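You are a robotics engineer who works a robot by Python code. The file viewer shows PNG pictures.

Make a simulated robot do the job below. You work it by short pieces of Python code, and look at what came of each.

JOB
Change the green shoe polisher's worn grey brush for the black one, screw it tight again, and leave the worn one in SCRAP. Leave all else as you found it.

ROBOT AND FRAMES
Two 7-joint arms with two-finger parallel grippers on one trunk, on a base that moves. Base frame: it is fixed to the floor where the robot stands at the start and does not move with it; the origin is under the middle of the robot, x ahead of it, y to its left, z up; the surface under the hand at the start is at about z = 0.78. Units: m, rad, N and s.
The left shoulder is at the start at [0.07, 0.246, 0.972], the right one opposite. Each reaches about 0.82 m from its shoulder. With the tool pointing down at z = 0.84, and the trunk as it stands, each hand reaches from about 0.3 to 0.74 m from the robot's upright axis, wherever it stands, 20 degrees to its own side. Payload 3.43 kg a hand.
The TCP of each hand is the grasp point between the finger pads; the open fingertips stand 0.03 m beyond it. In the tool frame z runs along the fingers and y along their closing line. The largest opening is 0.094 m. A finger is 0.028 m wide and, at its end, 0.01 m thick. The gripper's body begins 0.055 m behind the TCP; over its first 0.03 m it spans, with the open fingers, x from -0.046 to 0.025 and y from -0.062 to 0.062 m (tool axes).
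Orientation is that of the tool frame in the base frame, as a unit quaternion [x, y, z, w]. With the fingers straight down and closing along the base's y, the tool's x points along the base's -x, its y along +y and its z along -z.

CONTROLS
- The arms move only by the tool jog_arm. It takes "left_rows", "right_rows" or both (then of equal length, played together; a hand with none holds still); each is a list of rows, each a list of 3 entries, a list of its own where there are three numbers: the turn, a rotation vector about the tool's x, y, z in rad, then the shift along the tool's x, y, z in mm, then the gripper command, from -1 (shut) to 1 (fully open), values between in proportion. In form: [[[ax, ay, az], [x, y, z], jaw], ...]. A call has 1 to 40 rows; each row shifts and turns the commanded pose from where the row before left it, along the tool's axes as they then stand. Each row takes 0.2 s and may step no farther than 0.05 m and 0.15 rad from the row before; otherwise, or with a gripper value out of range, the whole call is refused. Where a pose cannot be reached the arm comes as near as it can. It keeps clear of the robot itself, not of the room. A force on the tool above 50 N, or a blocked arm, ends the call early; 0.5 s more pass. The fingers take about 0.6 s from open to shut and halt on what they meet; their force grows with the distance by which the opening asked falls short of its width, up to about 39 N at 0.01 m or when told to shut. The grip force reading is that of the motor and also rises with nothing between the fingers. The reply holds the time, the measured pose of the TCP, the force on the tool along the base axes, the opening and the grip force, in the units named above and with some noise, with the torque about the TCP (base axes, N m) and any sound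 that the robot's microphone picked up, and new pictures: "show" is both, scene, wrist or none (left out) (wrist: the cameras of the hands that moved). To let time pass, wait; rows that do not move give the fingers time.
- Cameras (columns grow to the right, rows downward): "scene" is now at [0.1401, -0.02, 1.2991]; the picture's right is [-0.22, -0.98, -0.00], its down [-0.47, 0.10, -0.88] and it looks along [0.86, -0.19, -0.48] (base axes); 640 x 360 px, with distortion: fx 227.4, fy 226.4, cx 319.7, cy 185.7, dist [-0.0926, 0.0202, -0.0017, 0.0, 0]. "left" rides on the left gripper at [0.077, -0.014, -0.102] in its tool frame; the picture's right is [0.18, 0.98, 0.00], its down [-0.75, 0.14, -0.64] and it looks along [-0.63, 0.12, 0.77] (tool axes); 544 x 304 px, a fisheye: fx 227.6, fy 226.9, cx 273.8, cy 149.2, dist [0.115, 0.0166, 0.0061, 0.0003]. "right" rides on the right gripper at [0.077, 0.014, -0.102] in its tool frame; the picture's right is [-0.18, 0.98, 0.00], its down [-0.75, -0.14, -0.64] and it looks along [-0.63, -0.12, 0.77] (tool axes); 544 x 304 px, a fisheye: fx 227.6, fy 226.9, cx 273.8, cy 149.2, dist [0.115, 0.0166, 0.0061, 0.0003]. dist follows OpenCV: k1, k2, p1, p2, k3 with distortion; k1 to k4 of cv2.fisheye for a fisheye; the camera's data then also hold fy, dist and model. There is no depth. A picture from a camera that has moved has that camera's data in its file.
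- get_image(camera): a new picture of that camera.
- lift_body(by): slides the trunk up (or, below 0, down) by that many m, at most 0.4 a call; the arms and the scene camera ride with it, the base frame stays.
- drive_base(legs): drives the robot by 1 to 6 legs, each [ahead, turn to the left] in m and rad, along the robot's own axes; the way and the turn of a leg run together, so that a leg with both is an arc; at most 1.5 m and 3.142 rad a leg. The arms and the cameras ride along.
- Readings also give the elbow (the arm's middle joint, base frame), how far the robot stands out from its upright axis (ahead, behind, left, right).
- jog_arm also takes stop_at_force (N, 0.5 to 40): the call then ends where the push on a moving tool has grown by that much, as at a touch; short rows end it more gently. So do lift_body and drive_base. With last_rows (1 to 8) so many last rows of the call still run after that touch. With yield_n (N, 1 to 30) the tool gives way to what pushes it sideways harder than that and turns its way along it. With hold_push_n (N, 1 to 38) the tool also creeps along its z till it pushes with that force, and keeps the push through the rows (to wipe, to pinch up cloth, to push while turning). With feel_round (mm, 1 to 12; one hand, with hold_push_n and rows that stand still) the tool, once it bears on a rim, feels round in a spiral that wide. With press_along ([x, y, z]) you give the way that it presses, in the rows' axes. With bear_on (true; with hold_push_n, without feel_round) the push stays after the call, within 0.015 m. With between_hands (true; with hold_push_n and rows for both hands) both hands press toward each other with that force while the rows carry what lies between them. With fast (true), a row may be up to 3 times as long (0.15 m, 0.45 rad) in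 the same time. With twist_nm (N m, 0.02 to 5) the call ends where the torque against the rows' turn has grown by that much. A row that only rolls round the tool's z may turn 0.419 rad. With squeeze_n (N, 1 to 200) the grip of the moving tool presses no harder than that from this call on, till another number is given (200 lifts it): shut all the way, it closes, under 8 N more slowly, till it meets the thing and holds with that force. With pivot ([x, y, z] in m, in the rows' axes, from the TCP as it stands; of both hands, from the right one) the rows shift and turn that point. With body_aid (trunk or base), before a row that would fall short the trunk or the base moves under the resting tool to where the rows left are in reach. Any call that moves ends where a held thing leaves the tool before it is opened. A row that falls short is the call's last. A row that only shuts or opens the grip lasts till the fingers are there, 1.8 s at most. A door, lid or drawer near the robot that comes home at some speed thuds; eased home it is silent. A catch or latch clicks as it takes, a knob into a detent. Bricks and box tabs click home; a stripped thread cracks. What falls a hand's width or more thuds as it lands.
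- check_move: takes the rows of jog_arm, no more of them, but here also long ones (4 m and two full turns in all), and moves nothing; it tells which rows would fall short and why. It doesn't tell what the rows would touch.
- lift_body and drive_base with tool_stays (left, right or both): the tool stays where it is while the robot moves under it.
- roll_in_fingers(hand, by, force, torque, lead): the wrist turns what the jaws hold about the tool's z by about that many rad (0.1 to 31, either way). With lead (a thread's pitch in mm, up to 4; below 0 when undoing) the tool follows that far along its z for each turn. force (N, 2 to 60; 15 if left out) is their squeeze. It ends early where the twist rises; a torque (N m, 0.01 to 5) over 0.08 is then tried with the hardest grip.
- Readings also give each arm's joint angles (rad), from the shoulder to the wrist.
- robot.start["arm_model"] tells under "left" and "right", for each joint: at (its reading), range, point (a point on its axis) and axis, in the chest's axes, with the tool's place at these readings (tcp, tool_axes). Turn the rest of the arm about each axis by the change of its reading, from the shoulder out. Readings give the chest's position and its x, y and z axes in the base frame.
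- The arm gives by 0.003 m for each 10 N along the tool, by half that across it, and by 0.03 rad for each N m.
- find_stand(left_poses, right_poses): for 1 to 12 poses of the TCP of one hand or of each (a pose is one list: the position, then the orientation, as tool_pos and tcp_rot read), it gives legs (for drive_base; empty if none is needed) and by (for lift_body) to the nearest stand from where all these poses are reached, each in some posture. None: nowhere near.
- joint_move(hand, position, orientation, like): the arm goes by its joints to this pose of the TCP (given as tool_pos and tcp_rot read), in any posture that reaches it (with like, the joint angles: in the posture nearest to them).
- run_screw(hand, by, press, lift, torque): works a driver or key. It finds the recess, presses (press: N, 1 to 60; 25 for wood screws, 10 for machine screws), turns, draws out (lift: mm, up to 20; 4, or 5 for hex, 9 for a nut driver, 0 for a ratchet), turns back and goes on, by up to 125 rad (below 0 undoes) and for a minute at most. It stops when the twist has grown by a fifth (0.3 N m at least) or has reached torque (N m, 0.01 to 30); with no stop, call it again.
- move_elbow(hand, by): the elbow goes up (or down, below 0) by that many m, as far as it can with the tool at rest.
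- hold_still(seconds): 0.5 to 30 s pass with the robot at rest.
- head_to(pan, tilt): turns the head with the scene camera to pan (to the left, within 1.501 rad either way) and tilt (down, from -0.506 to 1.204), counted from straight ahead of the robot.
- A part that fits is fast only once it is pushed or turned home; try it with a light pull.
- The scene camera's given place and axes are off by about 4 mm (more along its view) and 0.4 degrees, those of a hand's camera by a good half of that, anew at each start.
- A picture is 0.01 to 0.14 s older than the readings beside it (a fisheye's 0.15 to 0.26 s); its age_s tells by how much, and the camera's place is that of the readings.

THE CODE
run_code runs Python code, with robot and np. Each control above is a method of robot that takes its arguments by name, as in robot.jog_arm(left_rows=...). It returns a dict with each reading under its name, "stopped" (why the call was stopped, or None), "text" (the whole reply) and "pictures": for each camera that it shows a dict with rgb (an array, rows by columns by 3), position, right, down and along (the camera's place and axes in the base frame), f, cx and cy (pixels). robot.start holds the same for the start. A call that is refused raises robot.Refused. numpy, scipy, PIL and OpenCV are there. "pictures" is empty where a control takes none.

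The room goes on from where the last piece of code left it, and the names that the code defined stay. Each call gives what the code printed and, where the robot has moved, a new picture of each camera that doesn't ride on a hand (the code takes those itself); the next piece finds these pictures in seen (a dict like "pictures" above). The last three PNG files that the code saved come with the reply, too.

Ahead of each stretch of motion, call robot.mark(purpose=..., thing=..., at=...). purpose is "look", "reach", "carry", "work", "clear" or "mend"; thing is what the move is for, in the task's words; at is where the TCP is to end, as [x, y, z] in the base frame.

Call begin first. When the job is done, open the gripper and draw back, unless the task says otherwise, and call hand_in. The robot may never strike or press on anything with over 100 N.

Request:
begin()

```text
The code runs in /workdir/runs/start0.
t: 0.0
left_tool_pos: [0.558, 0.1368, 1.0742]
left_tcp_rot: [0.0, 1.0, -0.001, 0.0]
left_ft_force: [-0.2, 0.3, 0.2]
left_wrist_torque: [0.02, 0.01, -0.03]
left_gripper_width: 0.0939
left_grip_force: 0.2
left_joint angles: [2.621, -0.052, 0.29, 0.974, 0.579, -2.03, 0.949]
left_elbow: [0.2372, 0.2196, 1.2065]
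right_tool_pos: [0.3401, -0.2526, 1.1715]
right_tcp_rot: [-0.001, 1.0, 0.0, 0.001]
right_ft_force: [-0.5, -0.5, 0.5]
right_wrist_torque: [-0.01, 0.02, 0.0]
right_gripper_width: 0.094
right_grip_force: 0.0
right_joint angles: [2.96, 0.808, 1.005, 1.62, 0.644, -2.859, 2.068]
right_elbow: [0.125, -0.4372, 1.1814]
trunk travel left (down, up): [-0.552, 0.288]
robot x, y, heading: [-0.0005, 0.0013, -0.002]
stands out: [0.618, 0.272, 0.309, 0.517]
chest position: [-0.0004, -0.0007, 0.9707]
chest axes: [[1.0, 0.0, -0.0001], [0.0, 1.0, 0.0001], [0.0001, -0.0001, 1.0]]
head pan, tilt: [-0.218, 0.501]
at 0 s; pictures: scene
```

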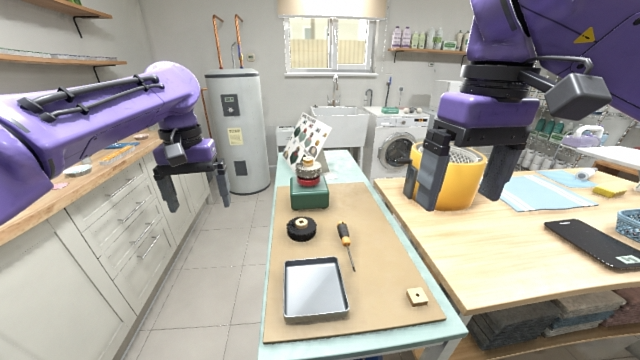

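```python
from PIL import Image
import cv2, json
print(robot.start.keys())
print(robot.start['arm_model'])
def save(p,name,scale=2,crop=None):
    im=Image.fromarray(p['rgb'])
    if crop: im=im.crop(crop)
    im=im.resize((int(im.width*scale),int(im.height*scale)),Image.LANCZOS)
    im.save(name)
S=robot.get_image(camera='scene')['pictures']['scene']
print({k:v for k,v in S.items() if k!='rgb'})
save(S,'s.png',4,(240,100,480,350))
L=robot.get_image(camera='left')['pictures']['left']
R=robot.get_image(camera='right')['pictures']['right']
save(L,'l.png',2);save(R,'r.png',2)
print({k:v for k,v in L.items() if k!='rgb'})
```

```text
dict_keys(['stopped', 'text', 't', 'left_tool_pos', 'left_tcp_rot', 'left_ft_force', 'left_wrist_torque', 'left_gripper_width', 'left_grip_force', 'left_joint angles', 'left_elbow', 'right_tool_pos', 'right_tcp_rot', 'right_ft_force', 'right_wrist_torque', 'right_gripper_width', 'right_grip_force', 'right_joint angles', 'right_elbow', 'trunk travel left (down, up)', 'robot x, y, heading', 'stands out', 'chest position', 'chest axes', 'head pan, tilt', 'pictures', 'arm_model'])
{'left': {'at': [2.62201, -0.05288, 0.29042, 0.97389, 0.57962, -2.03052, 0.94894], 'range': [[-1.15192, 2.96706], [-0.40143, 2.56563], [-2.56563, 2.56563], [0.03491, 2.51327], [-2.86234, 2.86234], [-2.86234, 2.86234], [-3.00197, 3.00197]], 'point': [[0.0699, 0.1772, 0.0001], [0.0699, 0.2464, 0.0001], [0.1129, 0.2418, 0.0753], [0.2379, 0.2226, 0.2365], [0.3391, 0.1976, 0.2748], [0.5575, 0.137, 0.2937], [0.5575, 0.137, 0.2387]], 'axis': [[0.0, -1.0, 0.0001], [-0.8681, 0.0, 0.4965], [-0.4958, 0.0528, -0.8669], [0.2737, 0.9568, -0.0982], [-0.9603, 0.2662, -0.083], [-0.7039, -0.5046, 0.4999], [-0.0005, 0.0002, 1.0]], 'slides': [False, False, False, False, False, False, False],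 'tcp': [0.5576, 0.137, 0.1037], 'tool_axes': [[-1.0, -0.0003, -0.0005], [-0.0003, 1.0, -0.0002], [0.0005, -0.0002, -1.0]]}, 'right': {'at': [2.96008, 0.80844, 1.00583, 1.61914, 0.64438, -2.85885, 2.06804], 'range': [[-1.15192, 2.96706], [-0.40143, 2.56563], [-2.56563, 2.56563], [0.03491, 2.51327], [-2.86234, 2.86234], [-2.86234, 2.86234], [-3.00197, 3.00197]], 'point': [[0.0699, -0.177, 0.0001], [0.0699, -0.2462, 0.0001], [0.0807, -0.309, 0.0591], [0.1248, -0.4383, 0.2117], [0.1969, -0.3928, 0.283], [0.3402, -0.2523, 0.39], [0.3402, -0.2523, 0.335]], 'axis': [[0.0, -1.0, 0.0001], [0.9836, 0.0, -0.1804], [0.1246, -0.7232, 0.6793], [-0.7609, 0.3698, 0.5332], [0.63, 0.6176, 0.4708], [0.7611, 0.414, -0.4993], [0.0008, 0.0006, -1.0]], 'slides': [False, False, False, False, False, False, False], 'tcp': [0.3403, -0.2522, 0.2], 'tool_axes': [[-1.0, -0.0009, -0.0008], [-0.0009, 1.0, 0.0006], [0.0008, 0.0006, -1.0]]}}
{'position': array([ 0.1401, -0.02  ,  1.2991]), 'right': array([-2.157e-01, -9.765e-01, -1.000e-04]), 'down': array([-0.4691,  0.1037, -0.877 ]), 'along': array([ 0.8564, -0.1891, -0.4804]), 'f': 227.4, 'cx': 319.7, 'cy': 185.7, 'fy': 226.4, 'dist': array([-0.0926,  0.0202, -0.0017,  0.    ,  0.    ]), 'model': 'radial', 'age_s': 0.025}
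{'position': array([0.4821, 0.123 , 1.1774]), 'right': array([-1.84e-01,  9.83e-01, -9.00e-04]), 'down': array([0.7533, 0.1416, 0.6422]), 'along': array([ 0.6314,  0.1175, -0.7665]), 'f': 227.6, 'cx': 273.8, 'cy': 149.2, 'fy': 226.9, 'dist': array([0.115 , 0.0166, 0.0061, 0.0003]), 'model': 'fisheye', 'age_s': 0.187}
at 0 s; pictures: s.png, l.png, r.png
```

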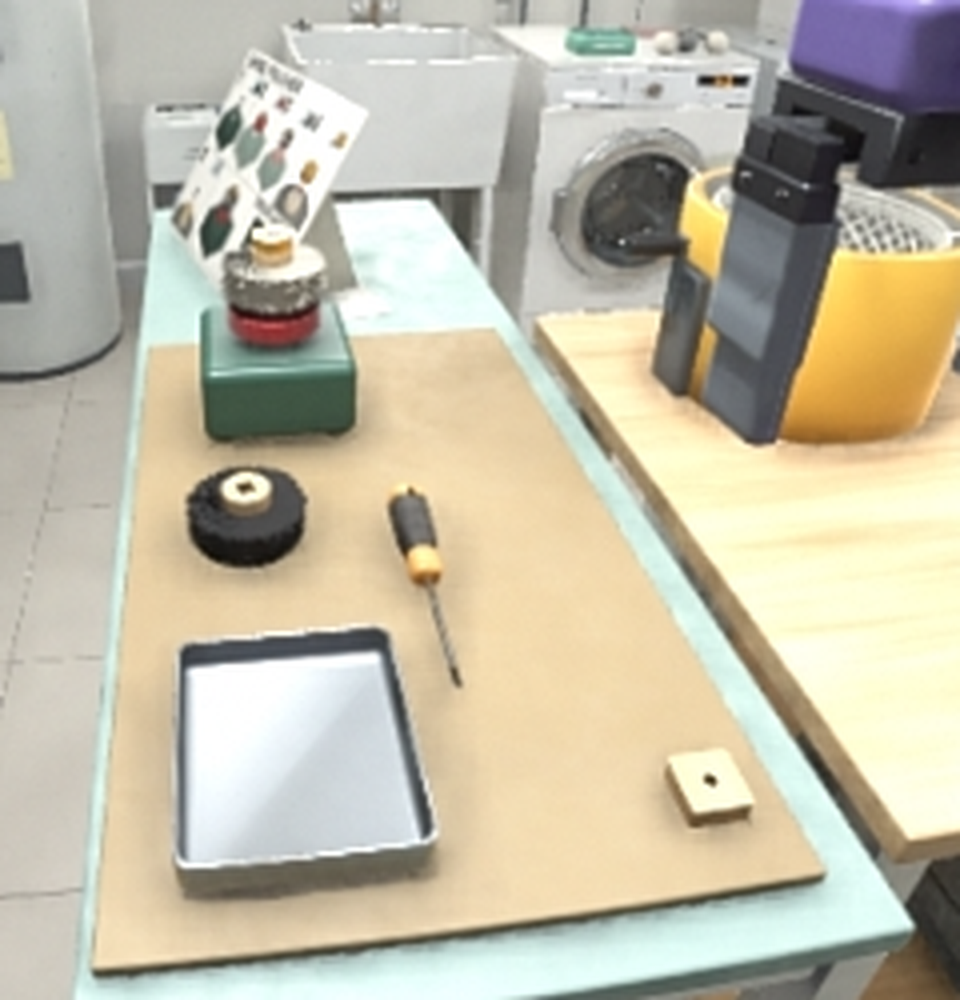

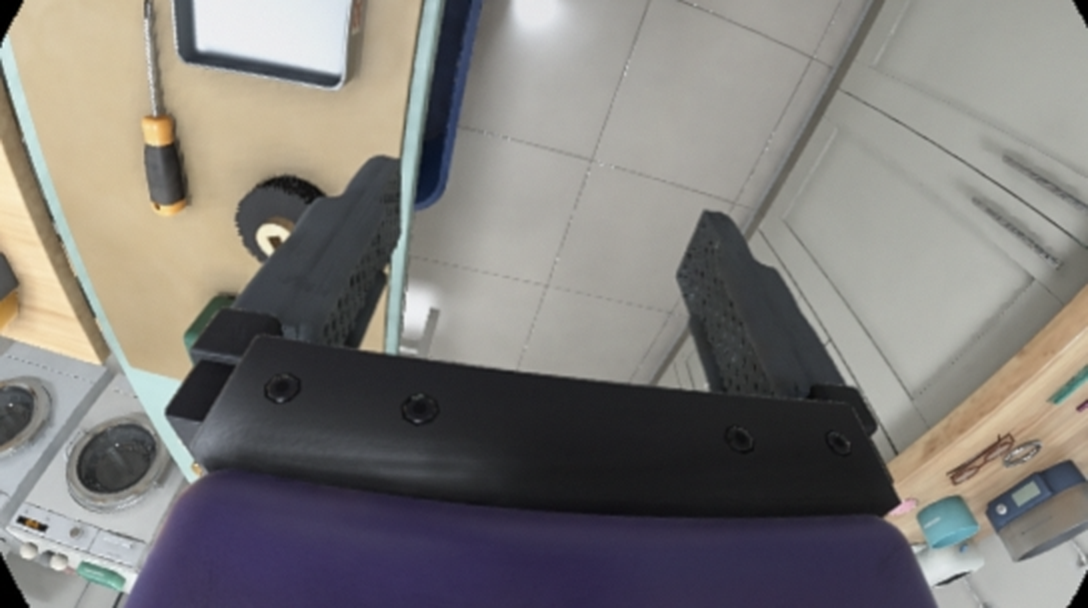

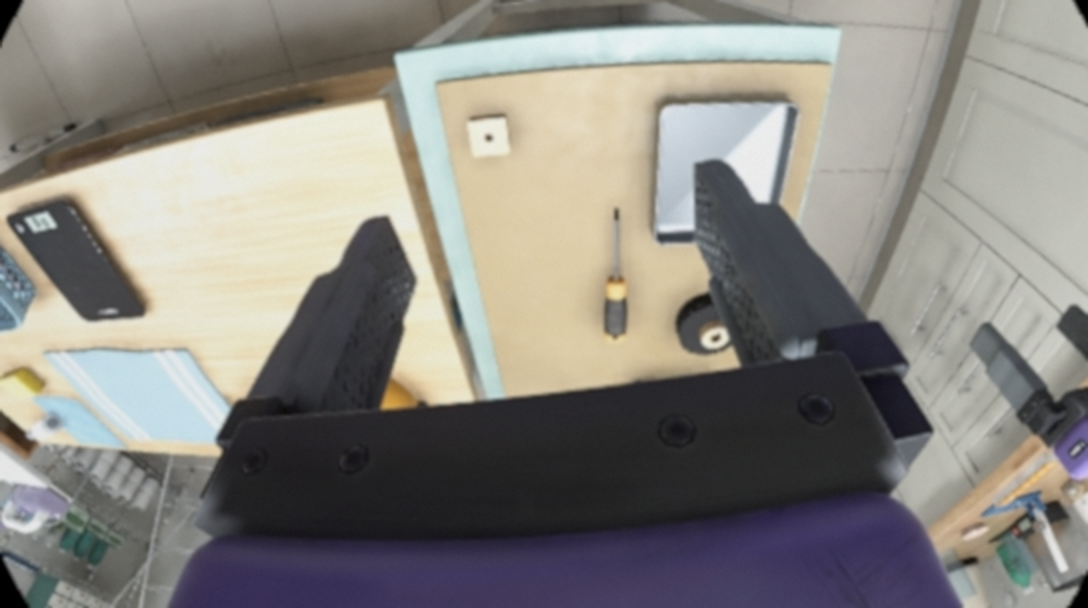

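```python
from scipy.spatial.transform import Rotation as Rot
def ray(p,u,v):
    K=np.array([[p['f'],0,p['cx']],[0,p['fy'],p['cy']],[0,0,1.]])
    pt=np.array([[[u,v]]],float)
    if p['model']=='fisheye': x,y=cv2.fisheye.undistortPoints(pt,K,np.array(p['dist'],float))[0,0]
    else: x,y=cv2.undistortPointsIter(pt,K,np.array(p['dist'],float),None,None,(3,100,1e-9))[0,0]
    d=x*p['right']+y*p['down']+p['along']
    return d/np.linalg.norm(d)
def onz(p,u,v,z):
    d=ray(p,u,v); return p['position']+d*(z-p['position'][2])/d[2]
def proj(p,X):
    X=np.atleast_2d(np.array(X,float))-p['position']
    c=np.stack([X@p['right'],X@p['down'],X@p['along']],1)
    K=np.array([[p['f'],0,p['cx']],[0,p['fy'],p['cy']],[0,0,1.]])
    if p['model']=='fisheye': r=cv2.fisheye.projectPoints(c[None],np.zeros(3),np.zeros(3),K,np.array(p['dist'],float))[0][0]
    else: r=cv2.projectPoints(c,np.zeros(3),np.zeros(3),K,np.array(p['dist'],float))[0][:,0]
    return r
def tri(*obs):
    A=np.zeros((3,3));b=np.zeros(3)
    for p,u,v in obs:
        d=ray(p,u,v);M=np.eye(3)-np.outer(d,d);A+=M;b+=M@p['position']
    X=np.linalg.solve(A,b)
    return X,[np.round(proj(p,X)[0]-[u,v],1) for p,u,v in obs]
def avg(cam,n=8):
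    ps=[robot.get_image(camera=cam)['pictures'][cam] for i in range(n)]
    p=dict(ps[-1]);p['rgb']=np.mean([q['rgb'] for q in ps],0).round().astype(np.uint8)
    for k in('position','right','down','along'): p[k]=np.mean([q[k] for q in ps],0)
    return p
np.set_printoptions(precision=4,suppress=True)
S=avg('scene');L=avg('left');R=avg('right')
S0,L0,R0=S,L,R
save(S,'s.png',10,(270,105,345,215))
save(L,'l.png',5,(50,0,260,180))
save(R,'r.png',5,(210,20,430,200))
print('block',tri((S,240+710/4,100+779/4),(R,488/2,137/2)))
print('tip',tri((S,240+459/4,100+686/4),(R,617/2,209/2)))
print('handle end',tri((S,240+404/4,100+488/4),(R,615/2,338/2),(L,170/2,213/2)))
print('brush',tri((S,240+245/4,100+487/4),(R,714/2,338/2),(L,275/2,241/2)))
```

```text
block (array([ 0.4204, -0.3307,  0.8024]), [array([0.9, 0.7]), array([0.8, 0.9])])
tip (array([ 0.5343, -0.2056,  0.7963]), [array([-0., -0.]), array([-0., -0.])])
handle end (array([ 0.7387, -0.2285,  0.8104]), [array([ 0.2, -0.1]), array([-0.,  1.]), array([ 0.7, -1.4])])
brush (array([ 0.7375, -0.0908,  0.8366]), [array([ 0.4, -0.4]), array([0.1, 0.4]), array([ 0.9, -1.1])])
at 0 s; pictures: s.png, l.png, r.png
```

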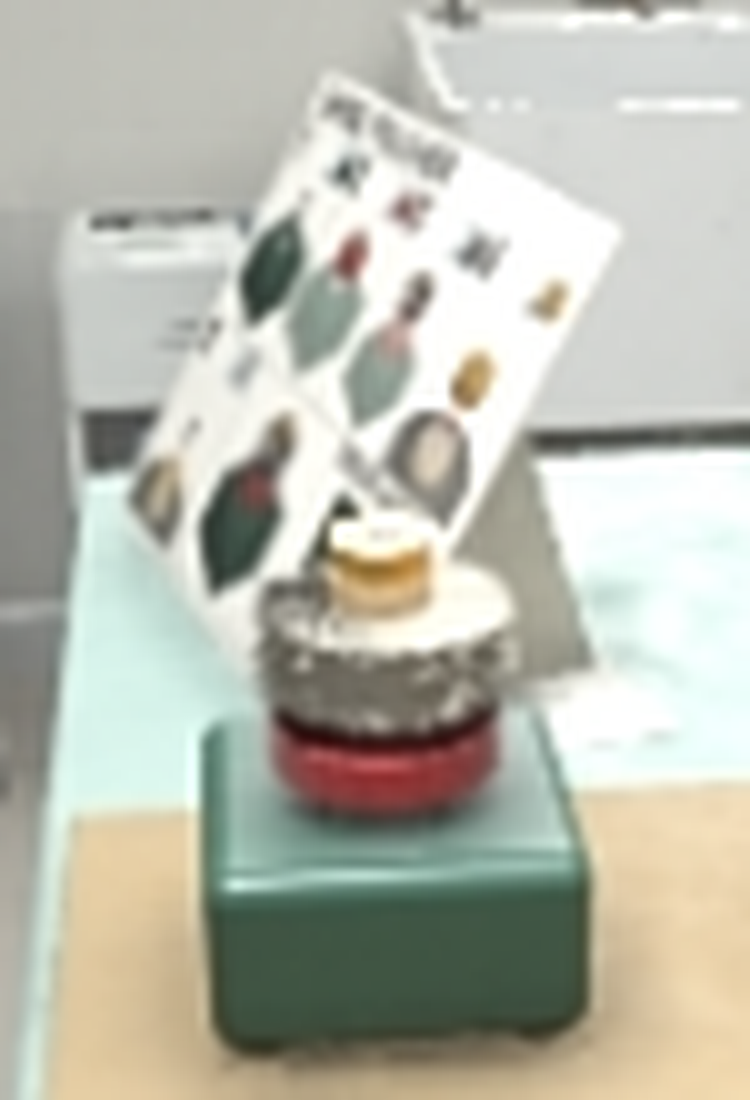

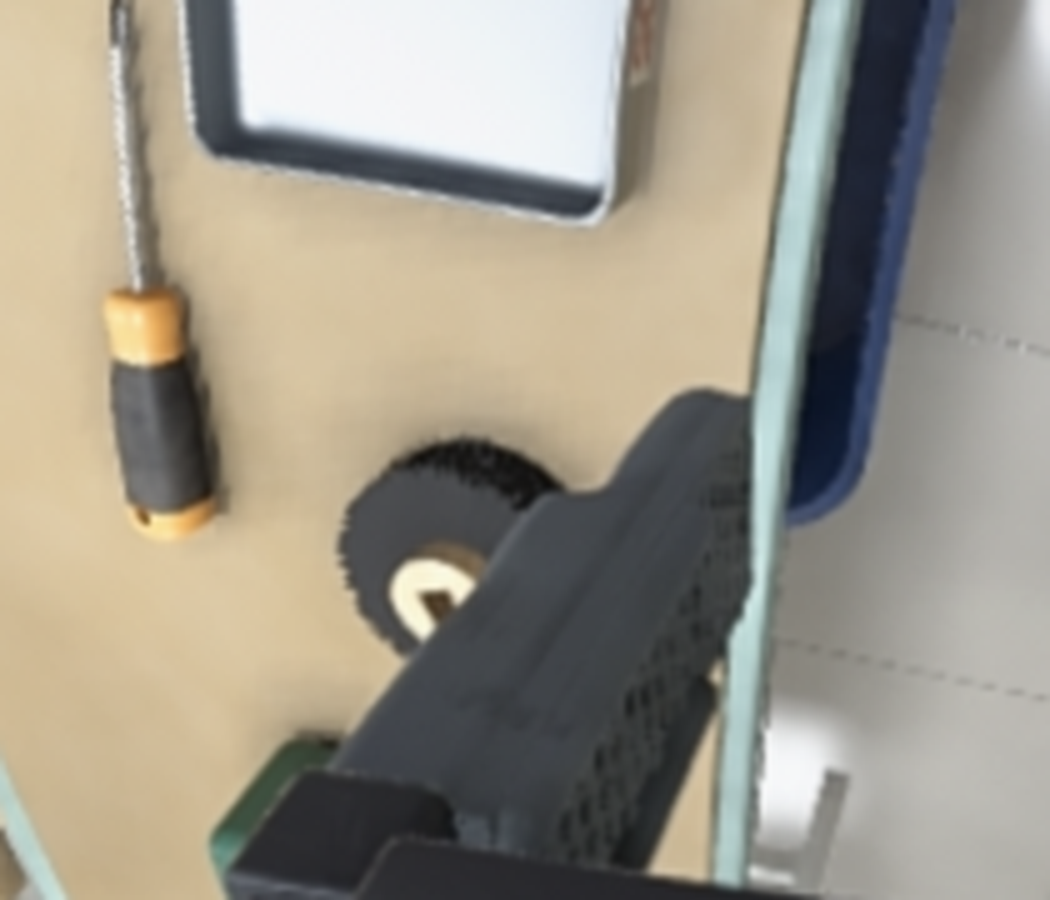

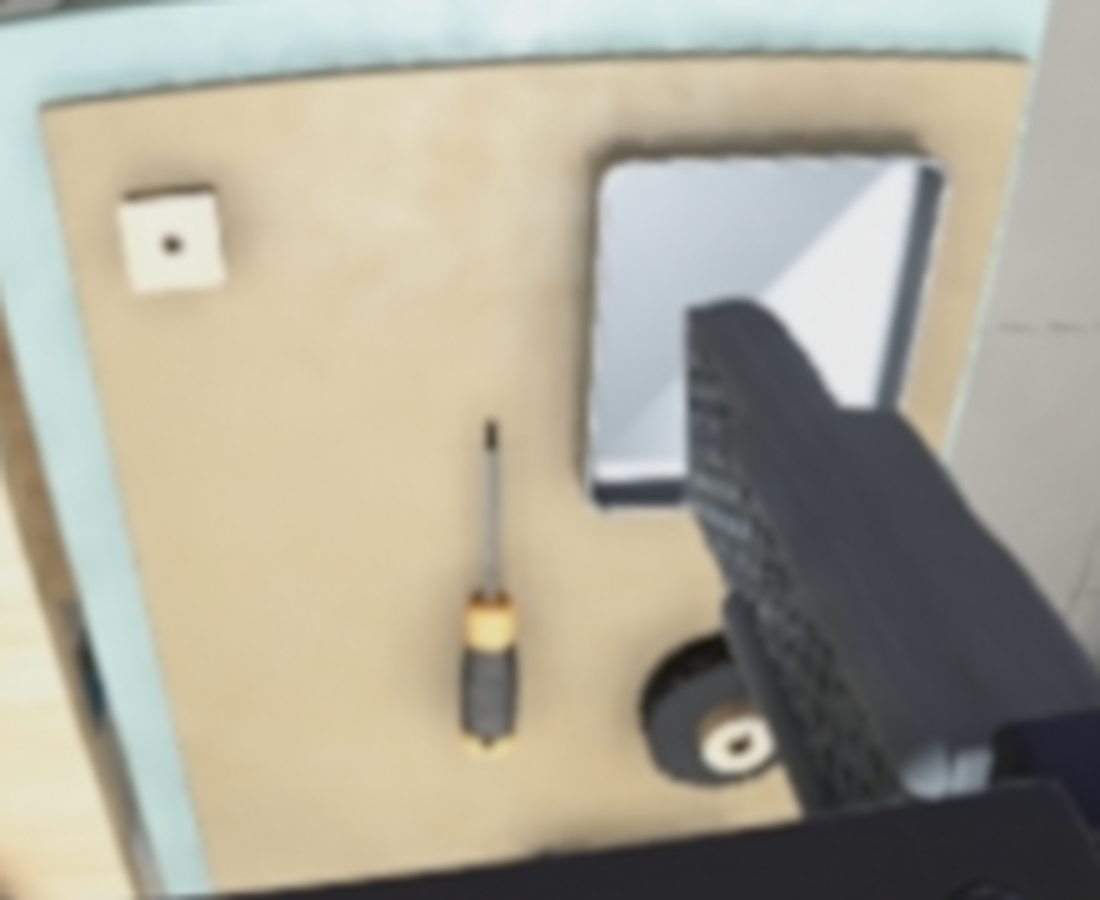

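```python
def ortho(p,z,xr,yr,res,name,grid=0.1):
    xs=np.arange(xr[1],xr[0],-res);ys=np.arange(yr[1],yr[0],-res)
    X,Y=np.meshgrid(xs,ys,indexing='ij')
    P=np.stack([X.ravel(),Y.ravel(),np.full(X.size,z)],1)
    uv=proj(p,P).reshape(X.shape+(2,)).astype(np.float32)
    c=P-p['position']
    bad=((c@p['along'])/np.linalg.norm(c,axis=1)<0.35).reshape(X.shape)
    uv[bad]=-10
    im=cv2.remap(p['rgb'],uv[...,0],uv[...,1],cv2.INTER_CUBIC)
    if grid:
        ov=im.copy()
        for x in np.arange(np.ceil(xr[0]/grid)*grid,xr[1],grid):
            r=int(round((xr[1]-x)/res));cv2.line(ov,(0,r),(im.shape[1],r),(255,0,0),1);cv2.putText(im,'%.3g'%round(x,3),(2,r-2),0,0.4,(255,255,0),1);cv2.putText(ov,'%.3g'%round(x,3),(2,r-2),0,0.4,(255,255,0),1)
        for y in np.arange(np.ceil(yr[0]/grid)*grid,yr[1],grid):
            c=int(round((yr[1]-y)/res));cv2.line(ov,(c,0),(c,im.shape[0]),(255,0,0),1);cv2.putText(im,'%.3g'%round(y,3),(c+2,12),0,0.4,(255,255,0),1);cv2.putText(ov,'%.3g'%round(y,3),(c+2,12),0,0.4,(255,255,0),1)
        im=cv2.addWeighted(im,0.7,ov,0.3,0)
    if name: Image.fromarray(im).save(name)
    return im
ortho(S,0.785,(0.2,1.9),(-0.8,0.4),0.0017,'a.png')
ortho(S,0.0,(-0.2,3.2),(-1,2),0.0035,'b.png',0.2)
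save(S,'s.png',2.5)
```

```text
at 0 s; pictures: a.png, b.png, s.png
```

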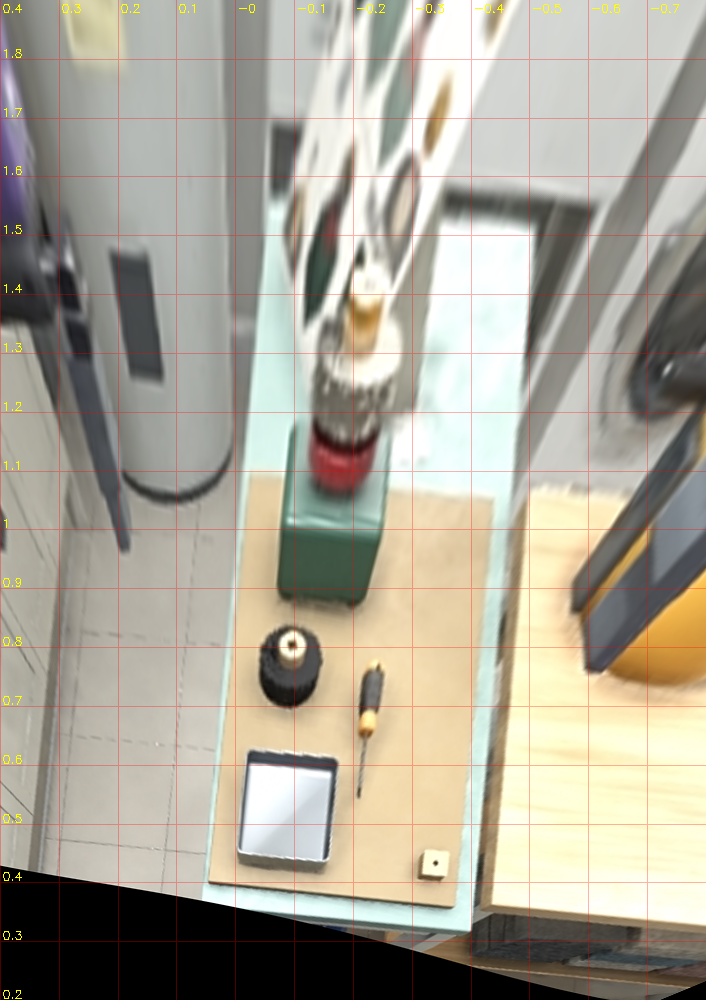

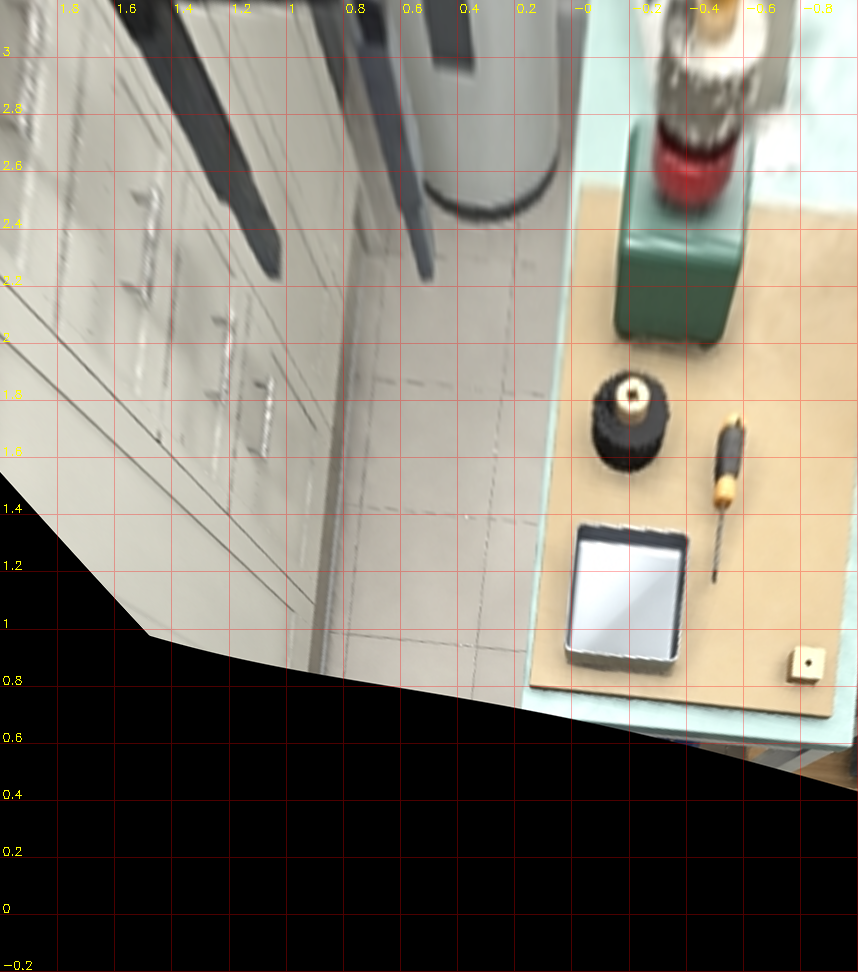

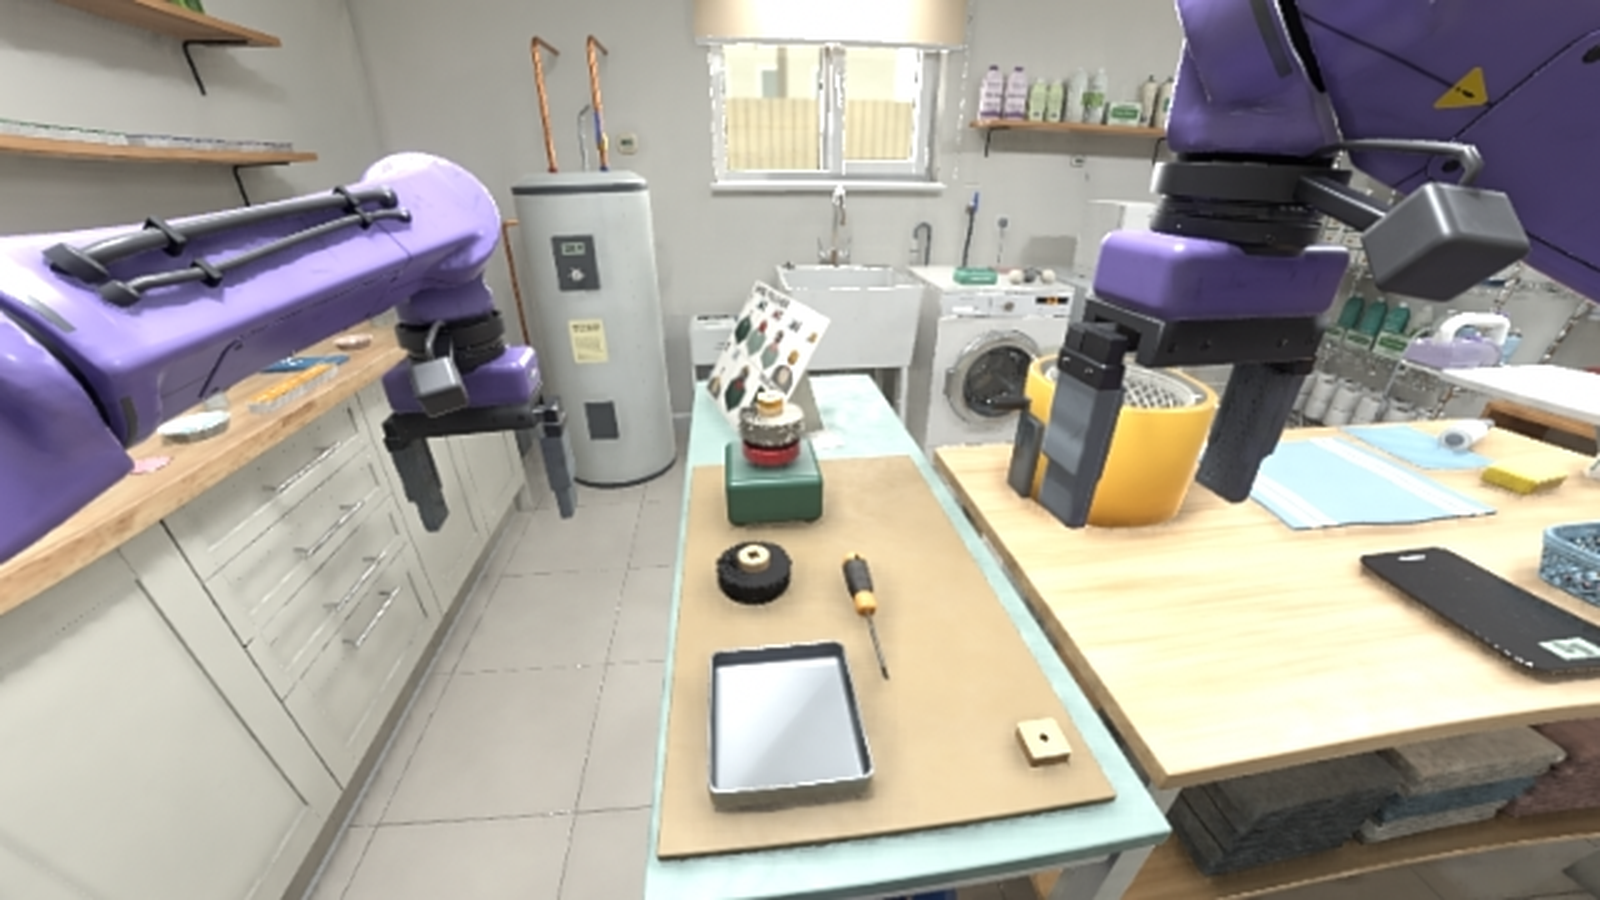

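```python
robot.mark(purpose='look',thing='aisle beside the bench',at=[0.558,0.137,1.074])
r=robot.head_to(pan=0.9,tilt=1.0)
S1=avg('scene',4)
save(S1,'s.png',2)
ortho(S1,0.0,(-0.6,1.6),(-0.6,1.4),0.0025,'b.png',0.2)
print(r['text'])
q=(Rot.from_euler('z',-95.5,degrees=True)*Rot.from_quat([0,1,0,0])).as_quat().tolist()
print(robot.find_stand(left_poses=[[0.96,-0.16,0.95]+q,[0.74,-0.09,0.84]+q],right_poses=[[0.96,-0.16,1.15]+q,[0.52,-0.09,0.84]+q,[0.42,-0.33,0.84]+q])['text'])
```

```text
t: 1.8
left_tool_pos: [0.5581, 0.1368, 1.0742]
left_tcp_rot: [0.0, 1.0, -0.001, 0.0]
left_ft_force: [0.3, 0.2, 0.3]
left_wrist_torque: [0.0, 0.02, -0.03]
left_gripper_width: 0.0939
left_grip_force: 0.0
left_joint angles: [2.621, -0.052, 0.29, 0.974, 0.579, -2.03, 0.949]
left_elbow: [0.2372, 0.2196, 1.2065]
right_tool_pos: [0.3401, -0.2526, 1.1715]
right_tcp_rot: [-0.001, 1.0, 0.0, 0.001]
right_ft_force: [-0.2, -1.1, 0.7]
right_wrist_torque: [0.0, -0.01, -0.02]
right_gripper_width: 0.094
right_grip_force: 0.1
right_joint angles: [2.96, 0.808, 1.005, 1.62, 0.644, -2.859, 2.068]
right_elbow: [0.125, -0.4372, 1.1814]
trunk travel left (down, up): [-0.552, 0.288]
robot x, y, heading: [-0.0005, 0.0013, -0.002]
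stands out: [0.618, 0.272, 0.309, 0.517]
chest position: [-0.0004, -0.0007, 0.9707]
chest axes: [[1.0, 0.0, -0.0001], [0.0, 1.0, 0.0001], [0.0001, -0.0001, 1.0]]
head pan, tilt: [0.901, 1.002]
legs: [[0.0, 0.38], [0.8078, 0.0], [0.0, -1.428]]
by: 0.2
at 2 s; pictures: scene, s.png, b.png
```

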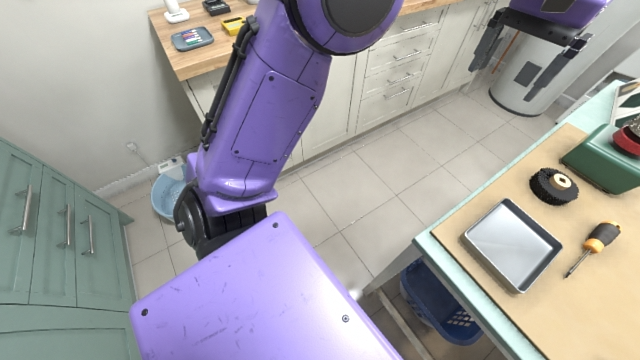

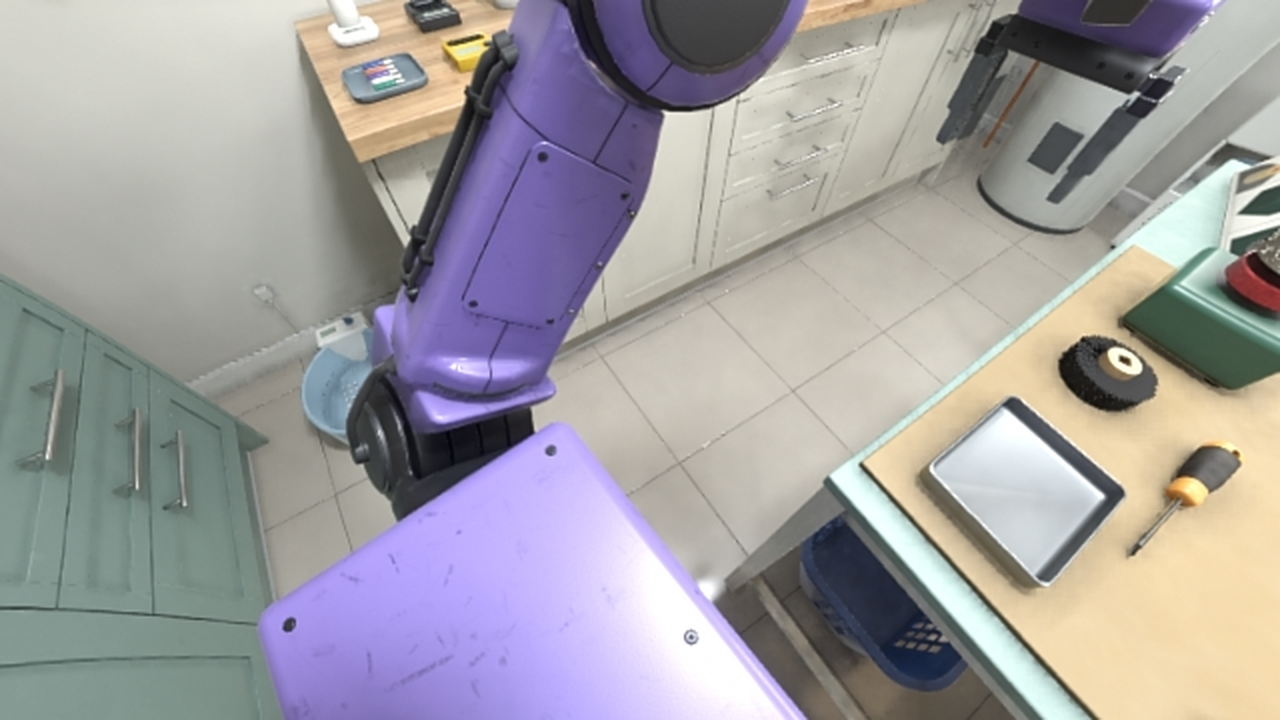

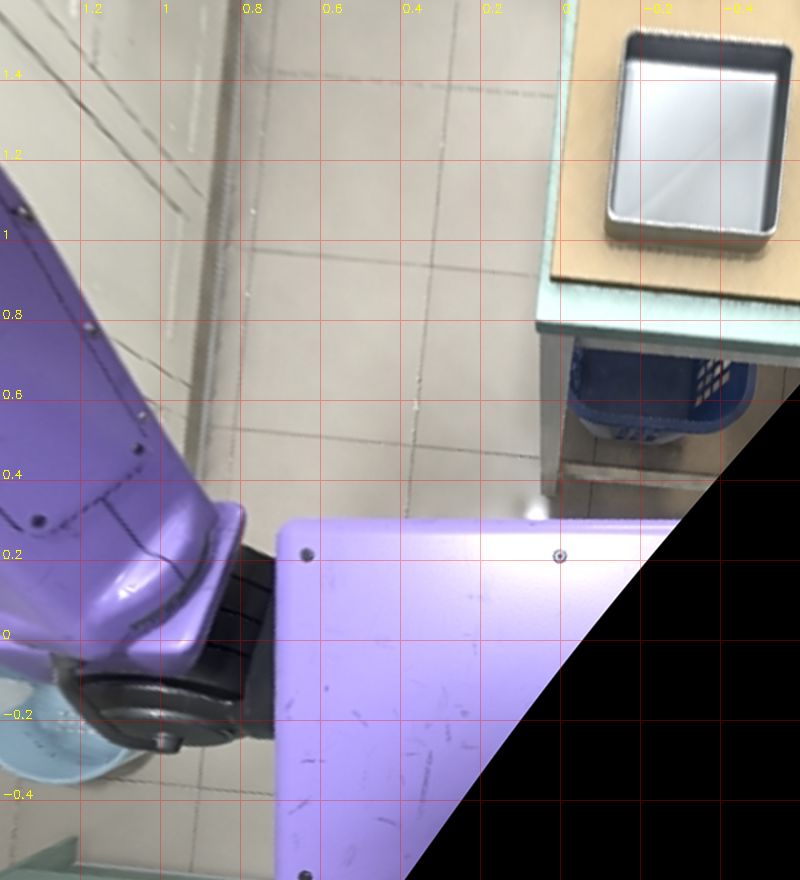

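```python
def brief(r,hands=('left','right')):
    print('t',r['t'],'stopped:',r['stopped'],'base',r['robot x, y, heading'],'chest',r['chest position'])
    for h in hands:
        print(h,r[h+'_tool_pos'],r[h+'_tcp_rot'],'F',r[h+'_ft_force'],'T',r[h+'_wrist_torque'],'w',r[h+'_gripper_width'],'g',r[h+'_grip_force'],'q',r[h+'_joint angles'])
    known=set(robot.start.keys())
    for k in r:
        if k not in known: print('  ',k,':',r[k])
robot.mark(purpose='reach',thing='green shoe polisher',at=[1.137,-0.123,1.274])
r=robot.lift_body(by=0.2);brief(r)
r=robot.drive_base(legs=[[0,1.571],[0.66,-1.571],[0.3035,0],[0.1226,-1.222]]);brief(r)
```

```text
t 4.8 stopped: None base [-0.0005, 0.0013, -0.002] chest [0.0009, 0.0001, 1.1708]
left [0.5584, 0.1369, 1.2753] [0.0, 1.0, -0.001, 0.0] F [-0.3, -0.2, -0.2] T [0.01, 0.0, 0.01] w 0.0939 g 0.2 q [2.621, -0.051, 0.295, 0.974, 0.574, -2.03, 0.951]
right [0.3401, -0.252, 1.3706] [-0.001, 1.0, 0.0, 0.001] F [0.2, -1.2, 0.5] T [-0.03, 0.0, 0.02] w 0.094 g 0.0 q [2.958, 0.81, 1.007, 1.621, 0.637, -2.852, 2.063]
t 18.0 stopped: None base [0.8172, 0.3673, -1.221] chest [0.8195, 0.3677, 1.1711]
left [1.1382, -0.1083, 1.275] [0.572, 0.82, 0.0, -0.001] F [0.4, -0.1, 0.4] T [0.02, 0.0, 0.0] w 0.0939 g 0.1 q [2.621, -0.051, 0.295, 0.974, 0.576, -2.03, 0.951]
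right [0.6994, -0.0388, 1.3692] [0.572, 0.82, 0.0, 0.0] F [0.1, -0.2, 0.4] T [0.04, 0.01, 0.01] w 0.094 g 0.0 q [2.962, 0.808, 1.002, 1.62, 0.637, -2.848, 2.058]
   cut short : leg 2
at 18 s; pictures: scene
```

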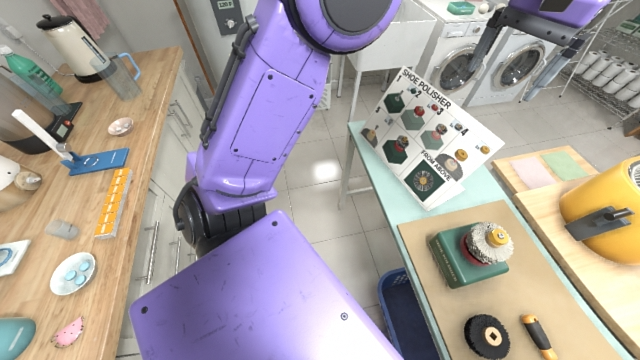

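```python
print(r['text'][-400:])
S2=avg('scene',10)
save(S2,'a.png',7,(355,60,515,220))
robot.mark(purpose='look',thing='green shoe polisher',at=r['left_tool_pos'])
r=robot.head_to(pan=0.0,tilt=0.95)
S3=avg('scene',10)
save(S3,'s.png',2.5)
save(S2,'b.png',10,(420,210,525,295))
```

```text
2.962, 0.808, 1.002, 1.62, 0.637, -2.848, 2.058]
right_elbow: [0.4469, 0.1028, 1.3811]
trunk travel left (down, up): [-0.751, 0.089]
robot x, y, heading: [0.8172, 0.3673, -1.221]
stands out: [0.618, 0.272, 0.309, 0.517]
chest position: [0.8195, 0.3677, 1.1711]
chest axes: [[0.3447, -0.9387, -0.0002], [0.9387, 0.3447, 0.0002], [-0.0001, -0.0003, 1.0]]
head pan, tilt: [0.901, 1.002]
cut short: leg 2
at 20 s; pictures: scene, a.png, s.png, b.png
```

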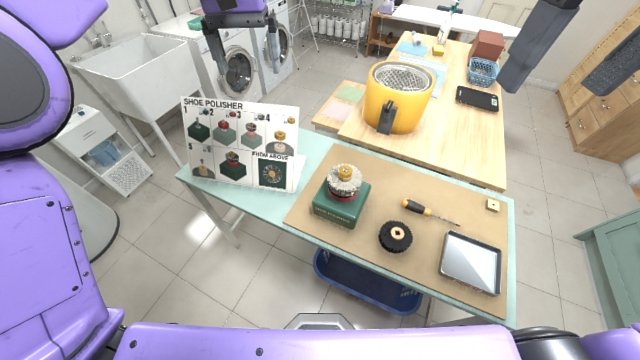

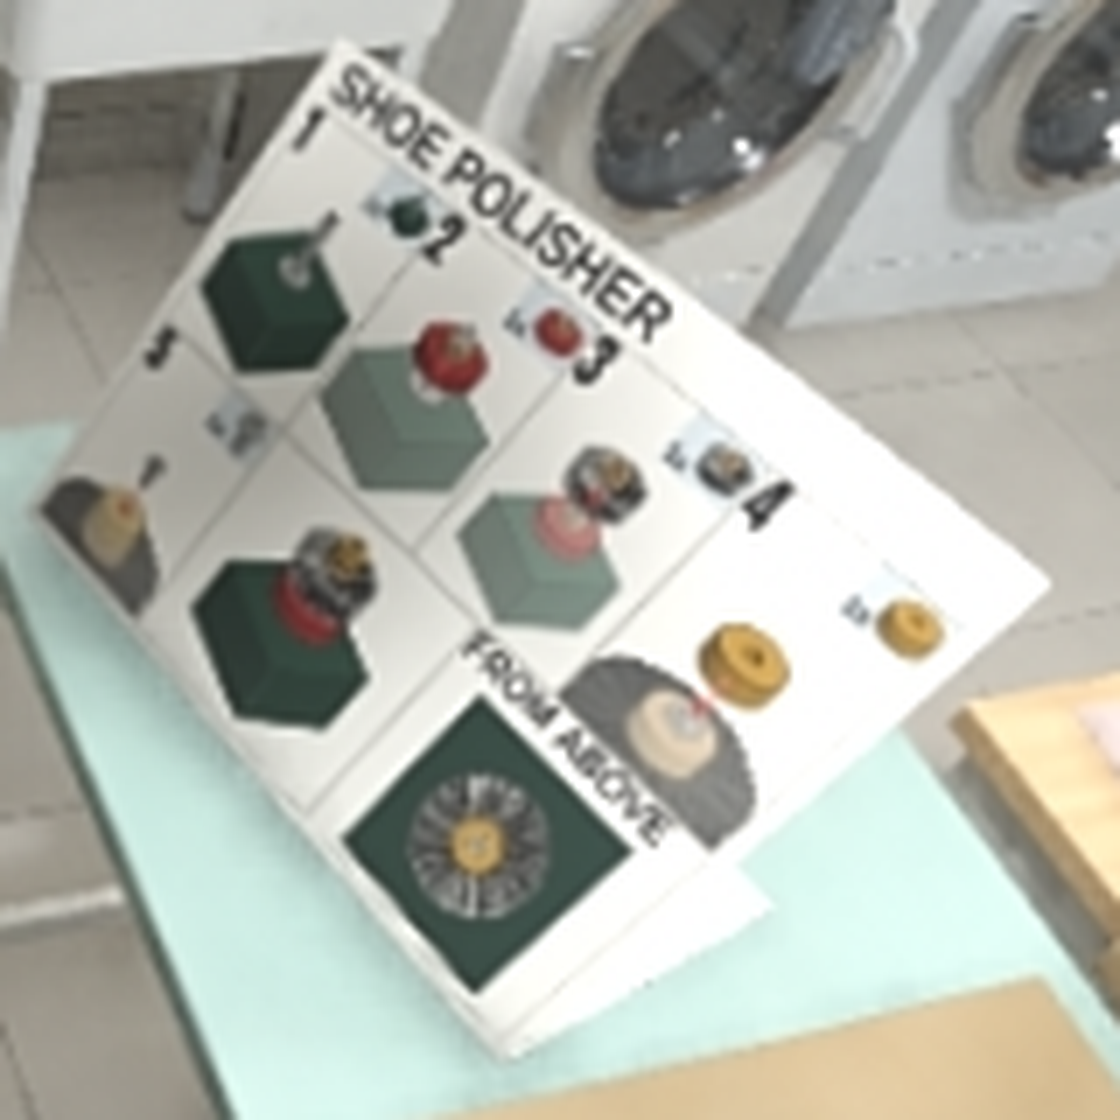

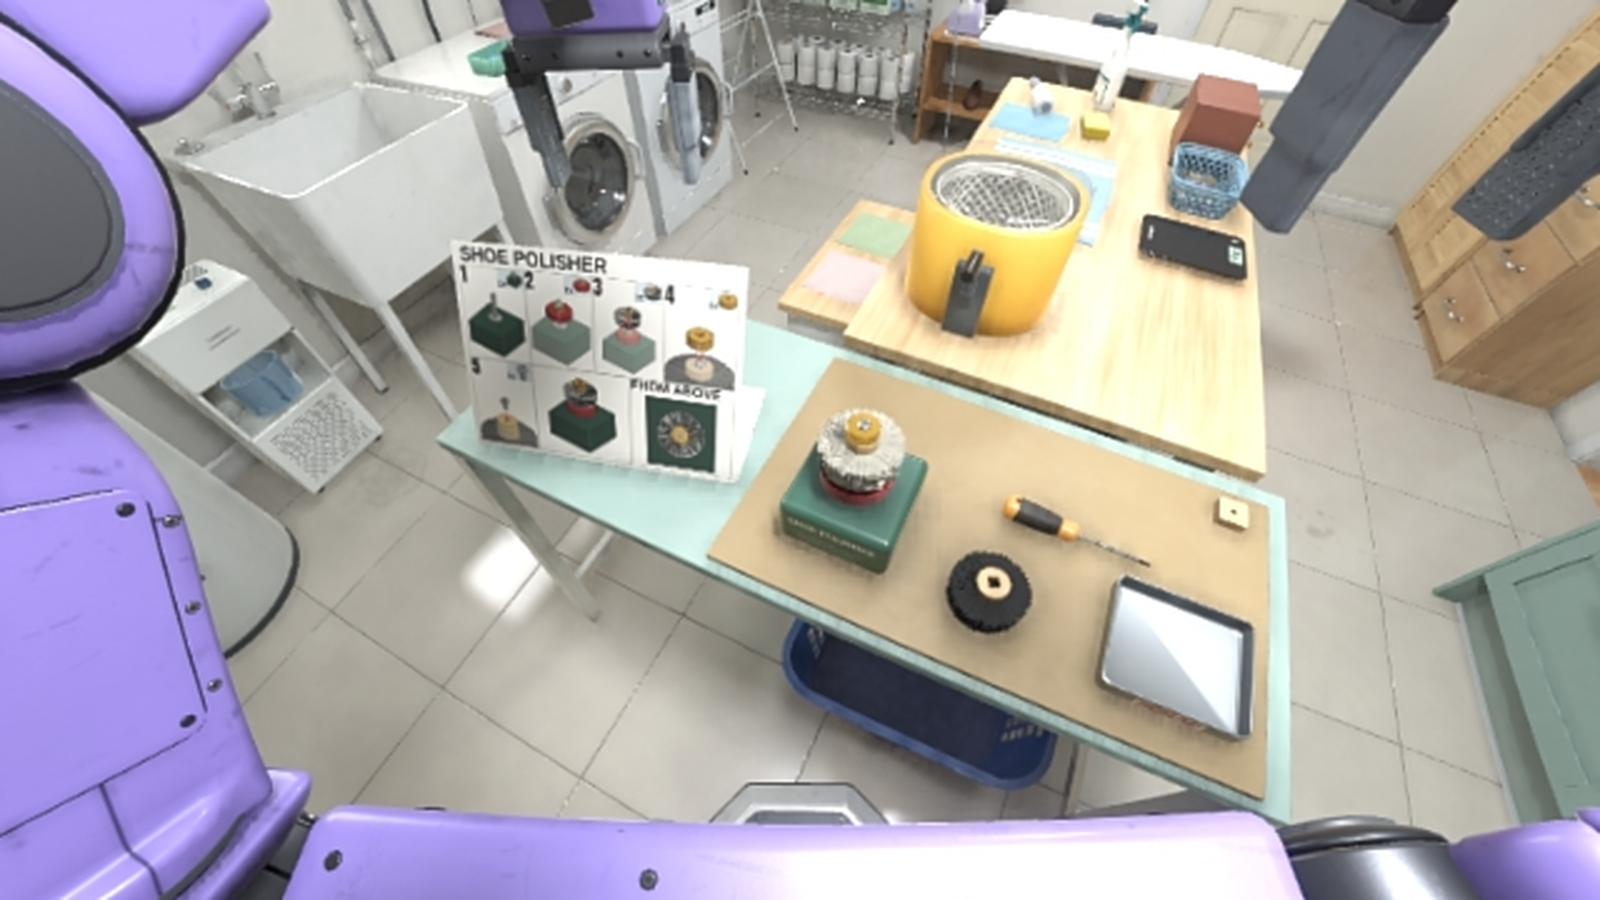

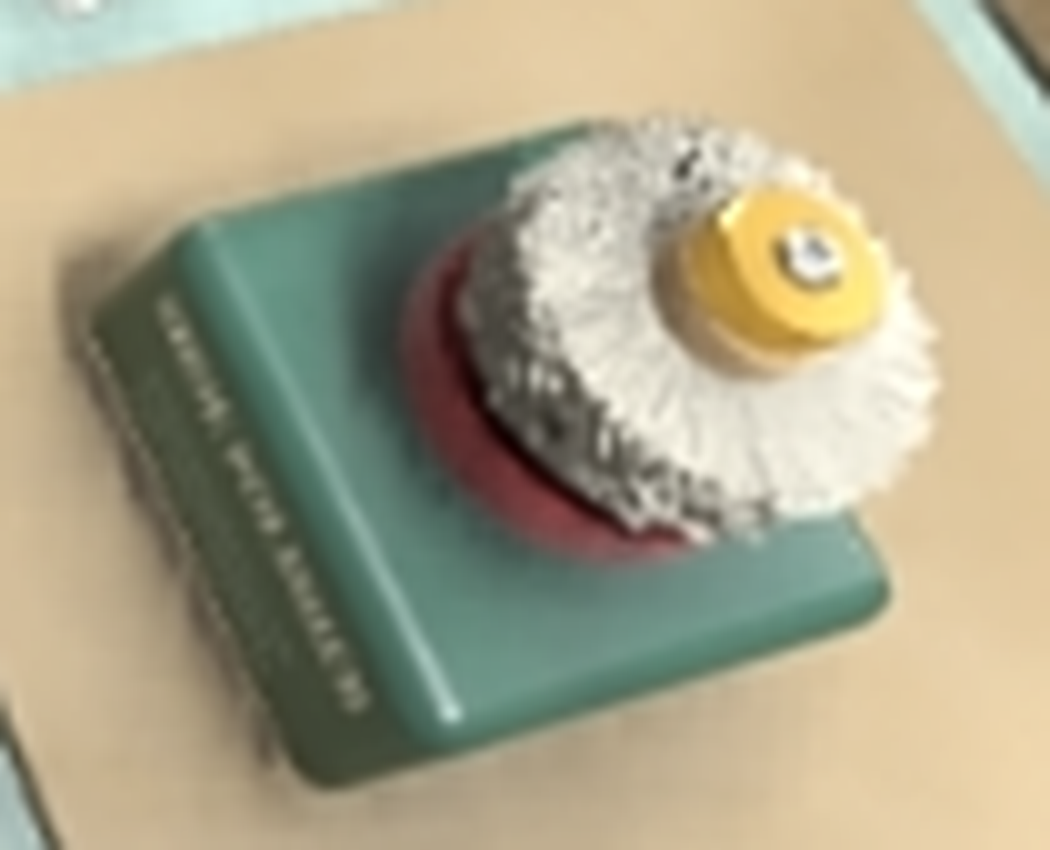

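```python
L=avg('left');R=avg('right');L1,R1=L,R
save(L,'l.png',2.5);save(R,'r.png',2.5)
save(S3,'s.png',7,(300,150,520,310))
```

```text
at 20 s; pictures: l.png, r.png, s.png
```

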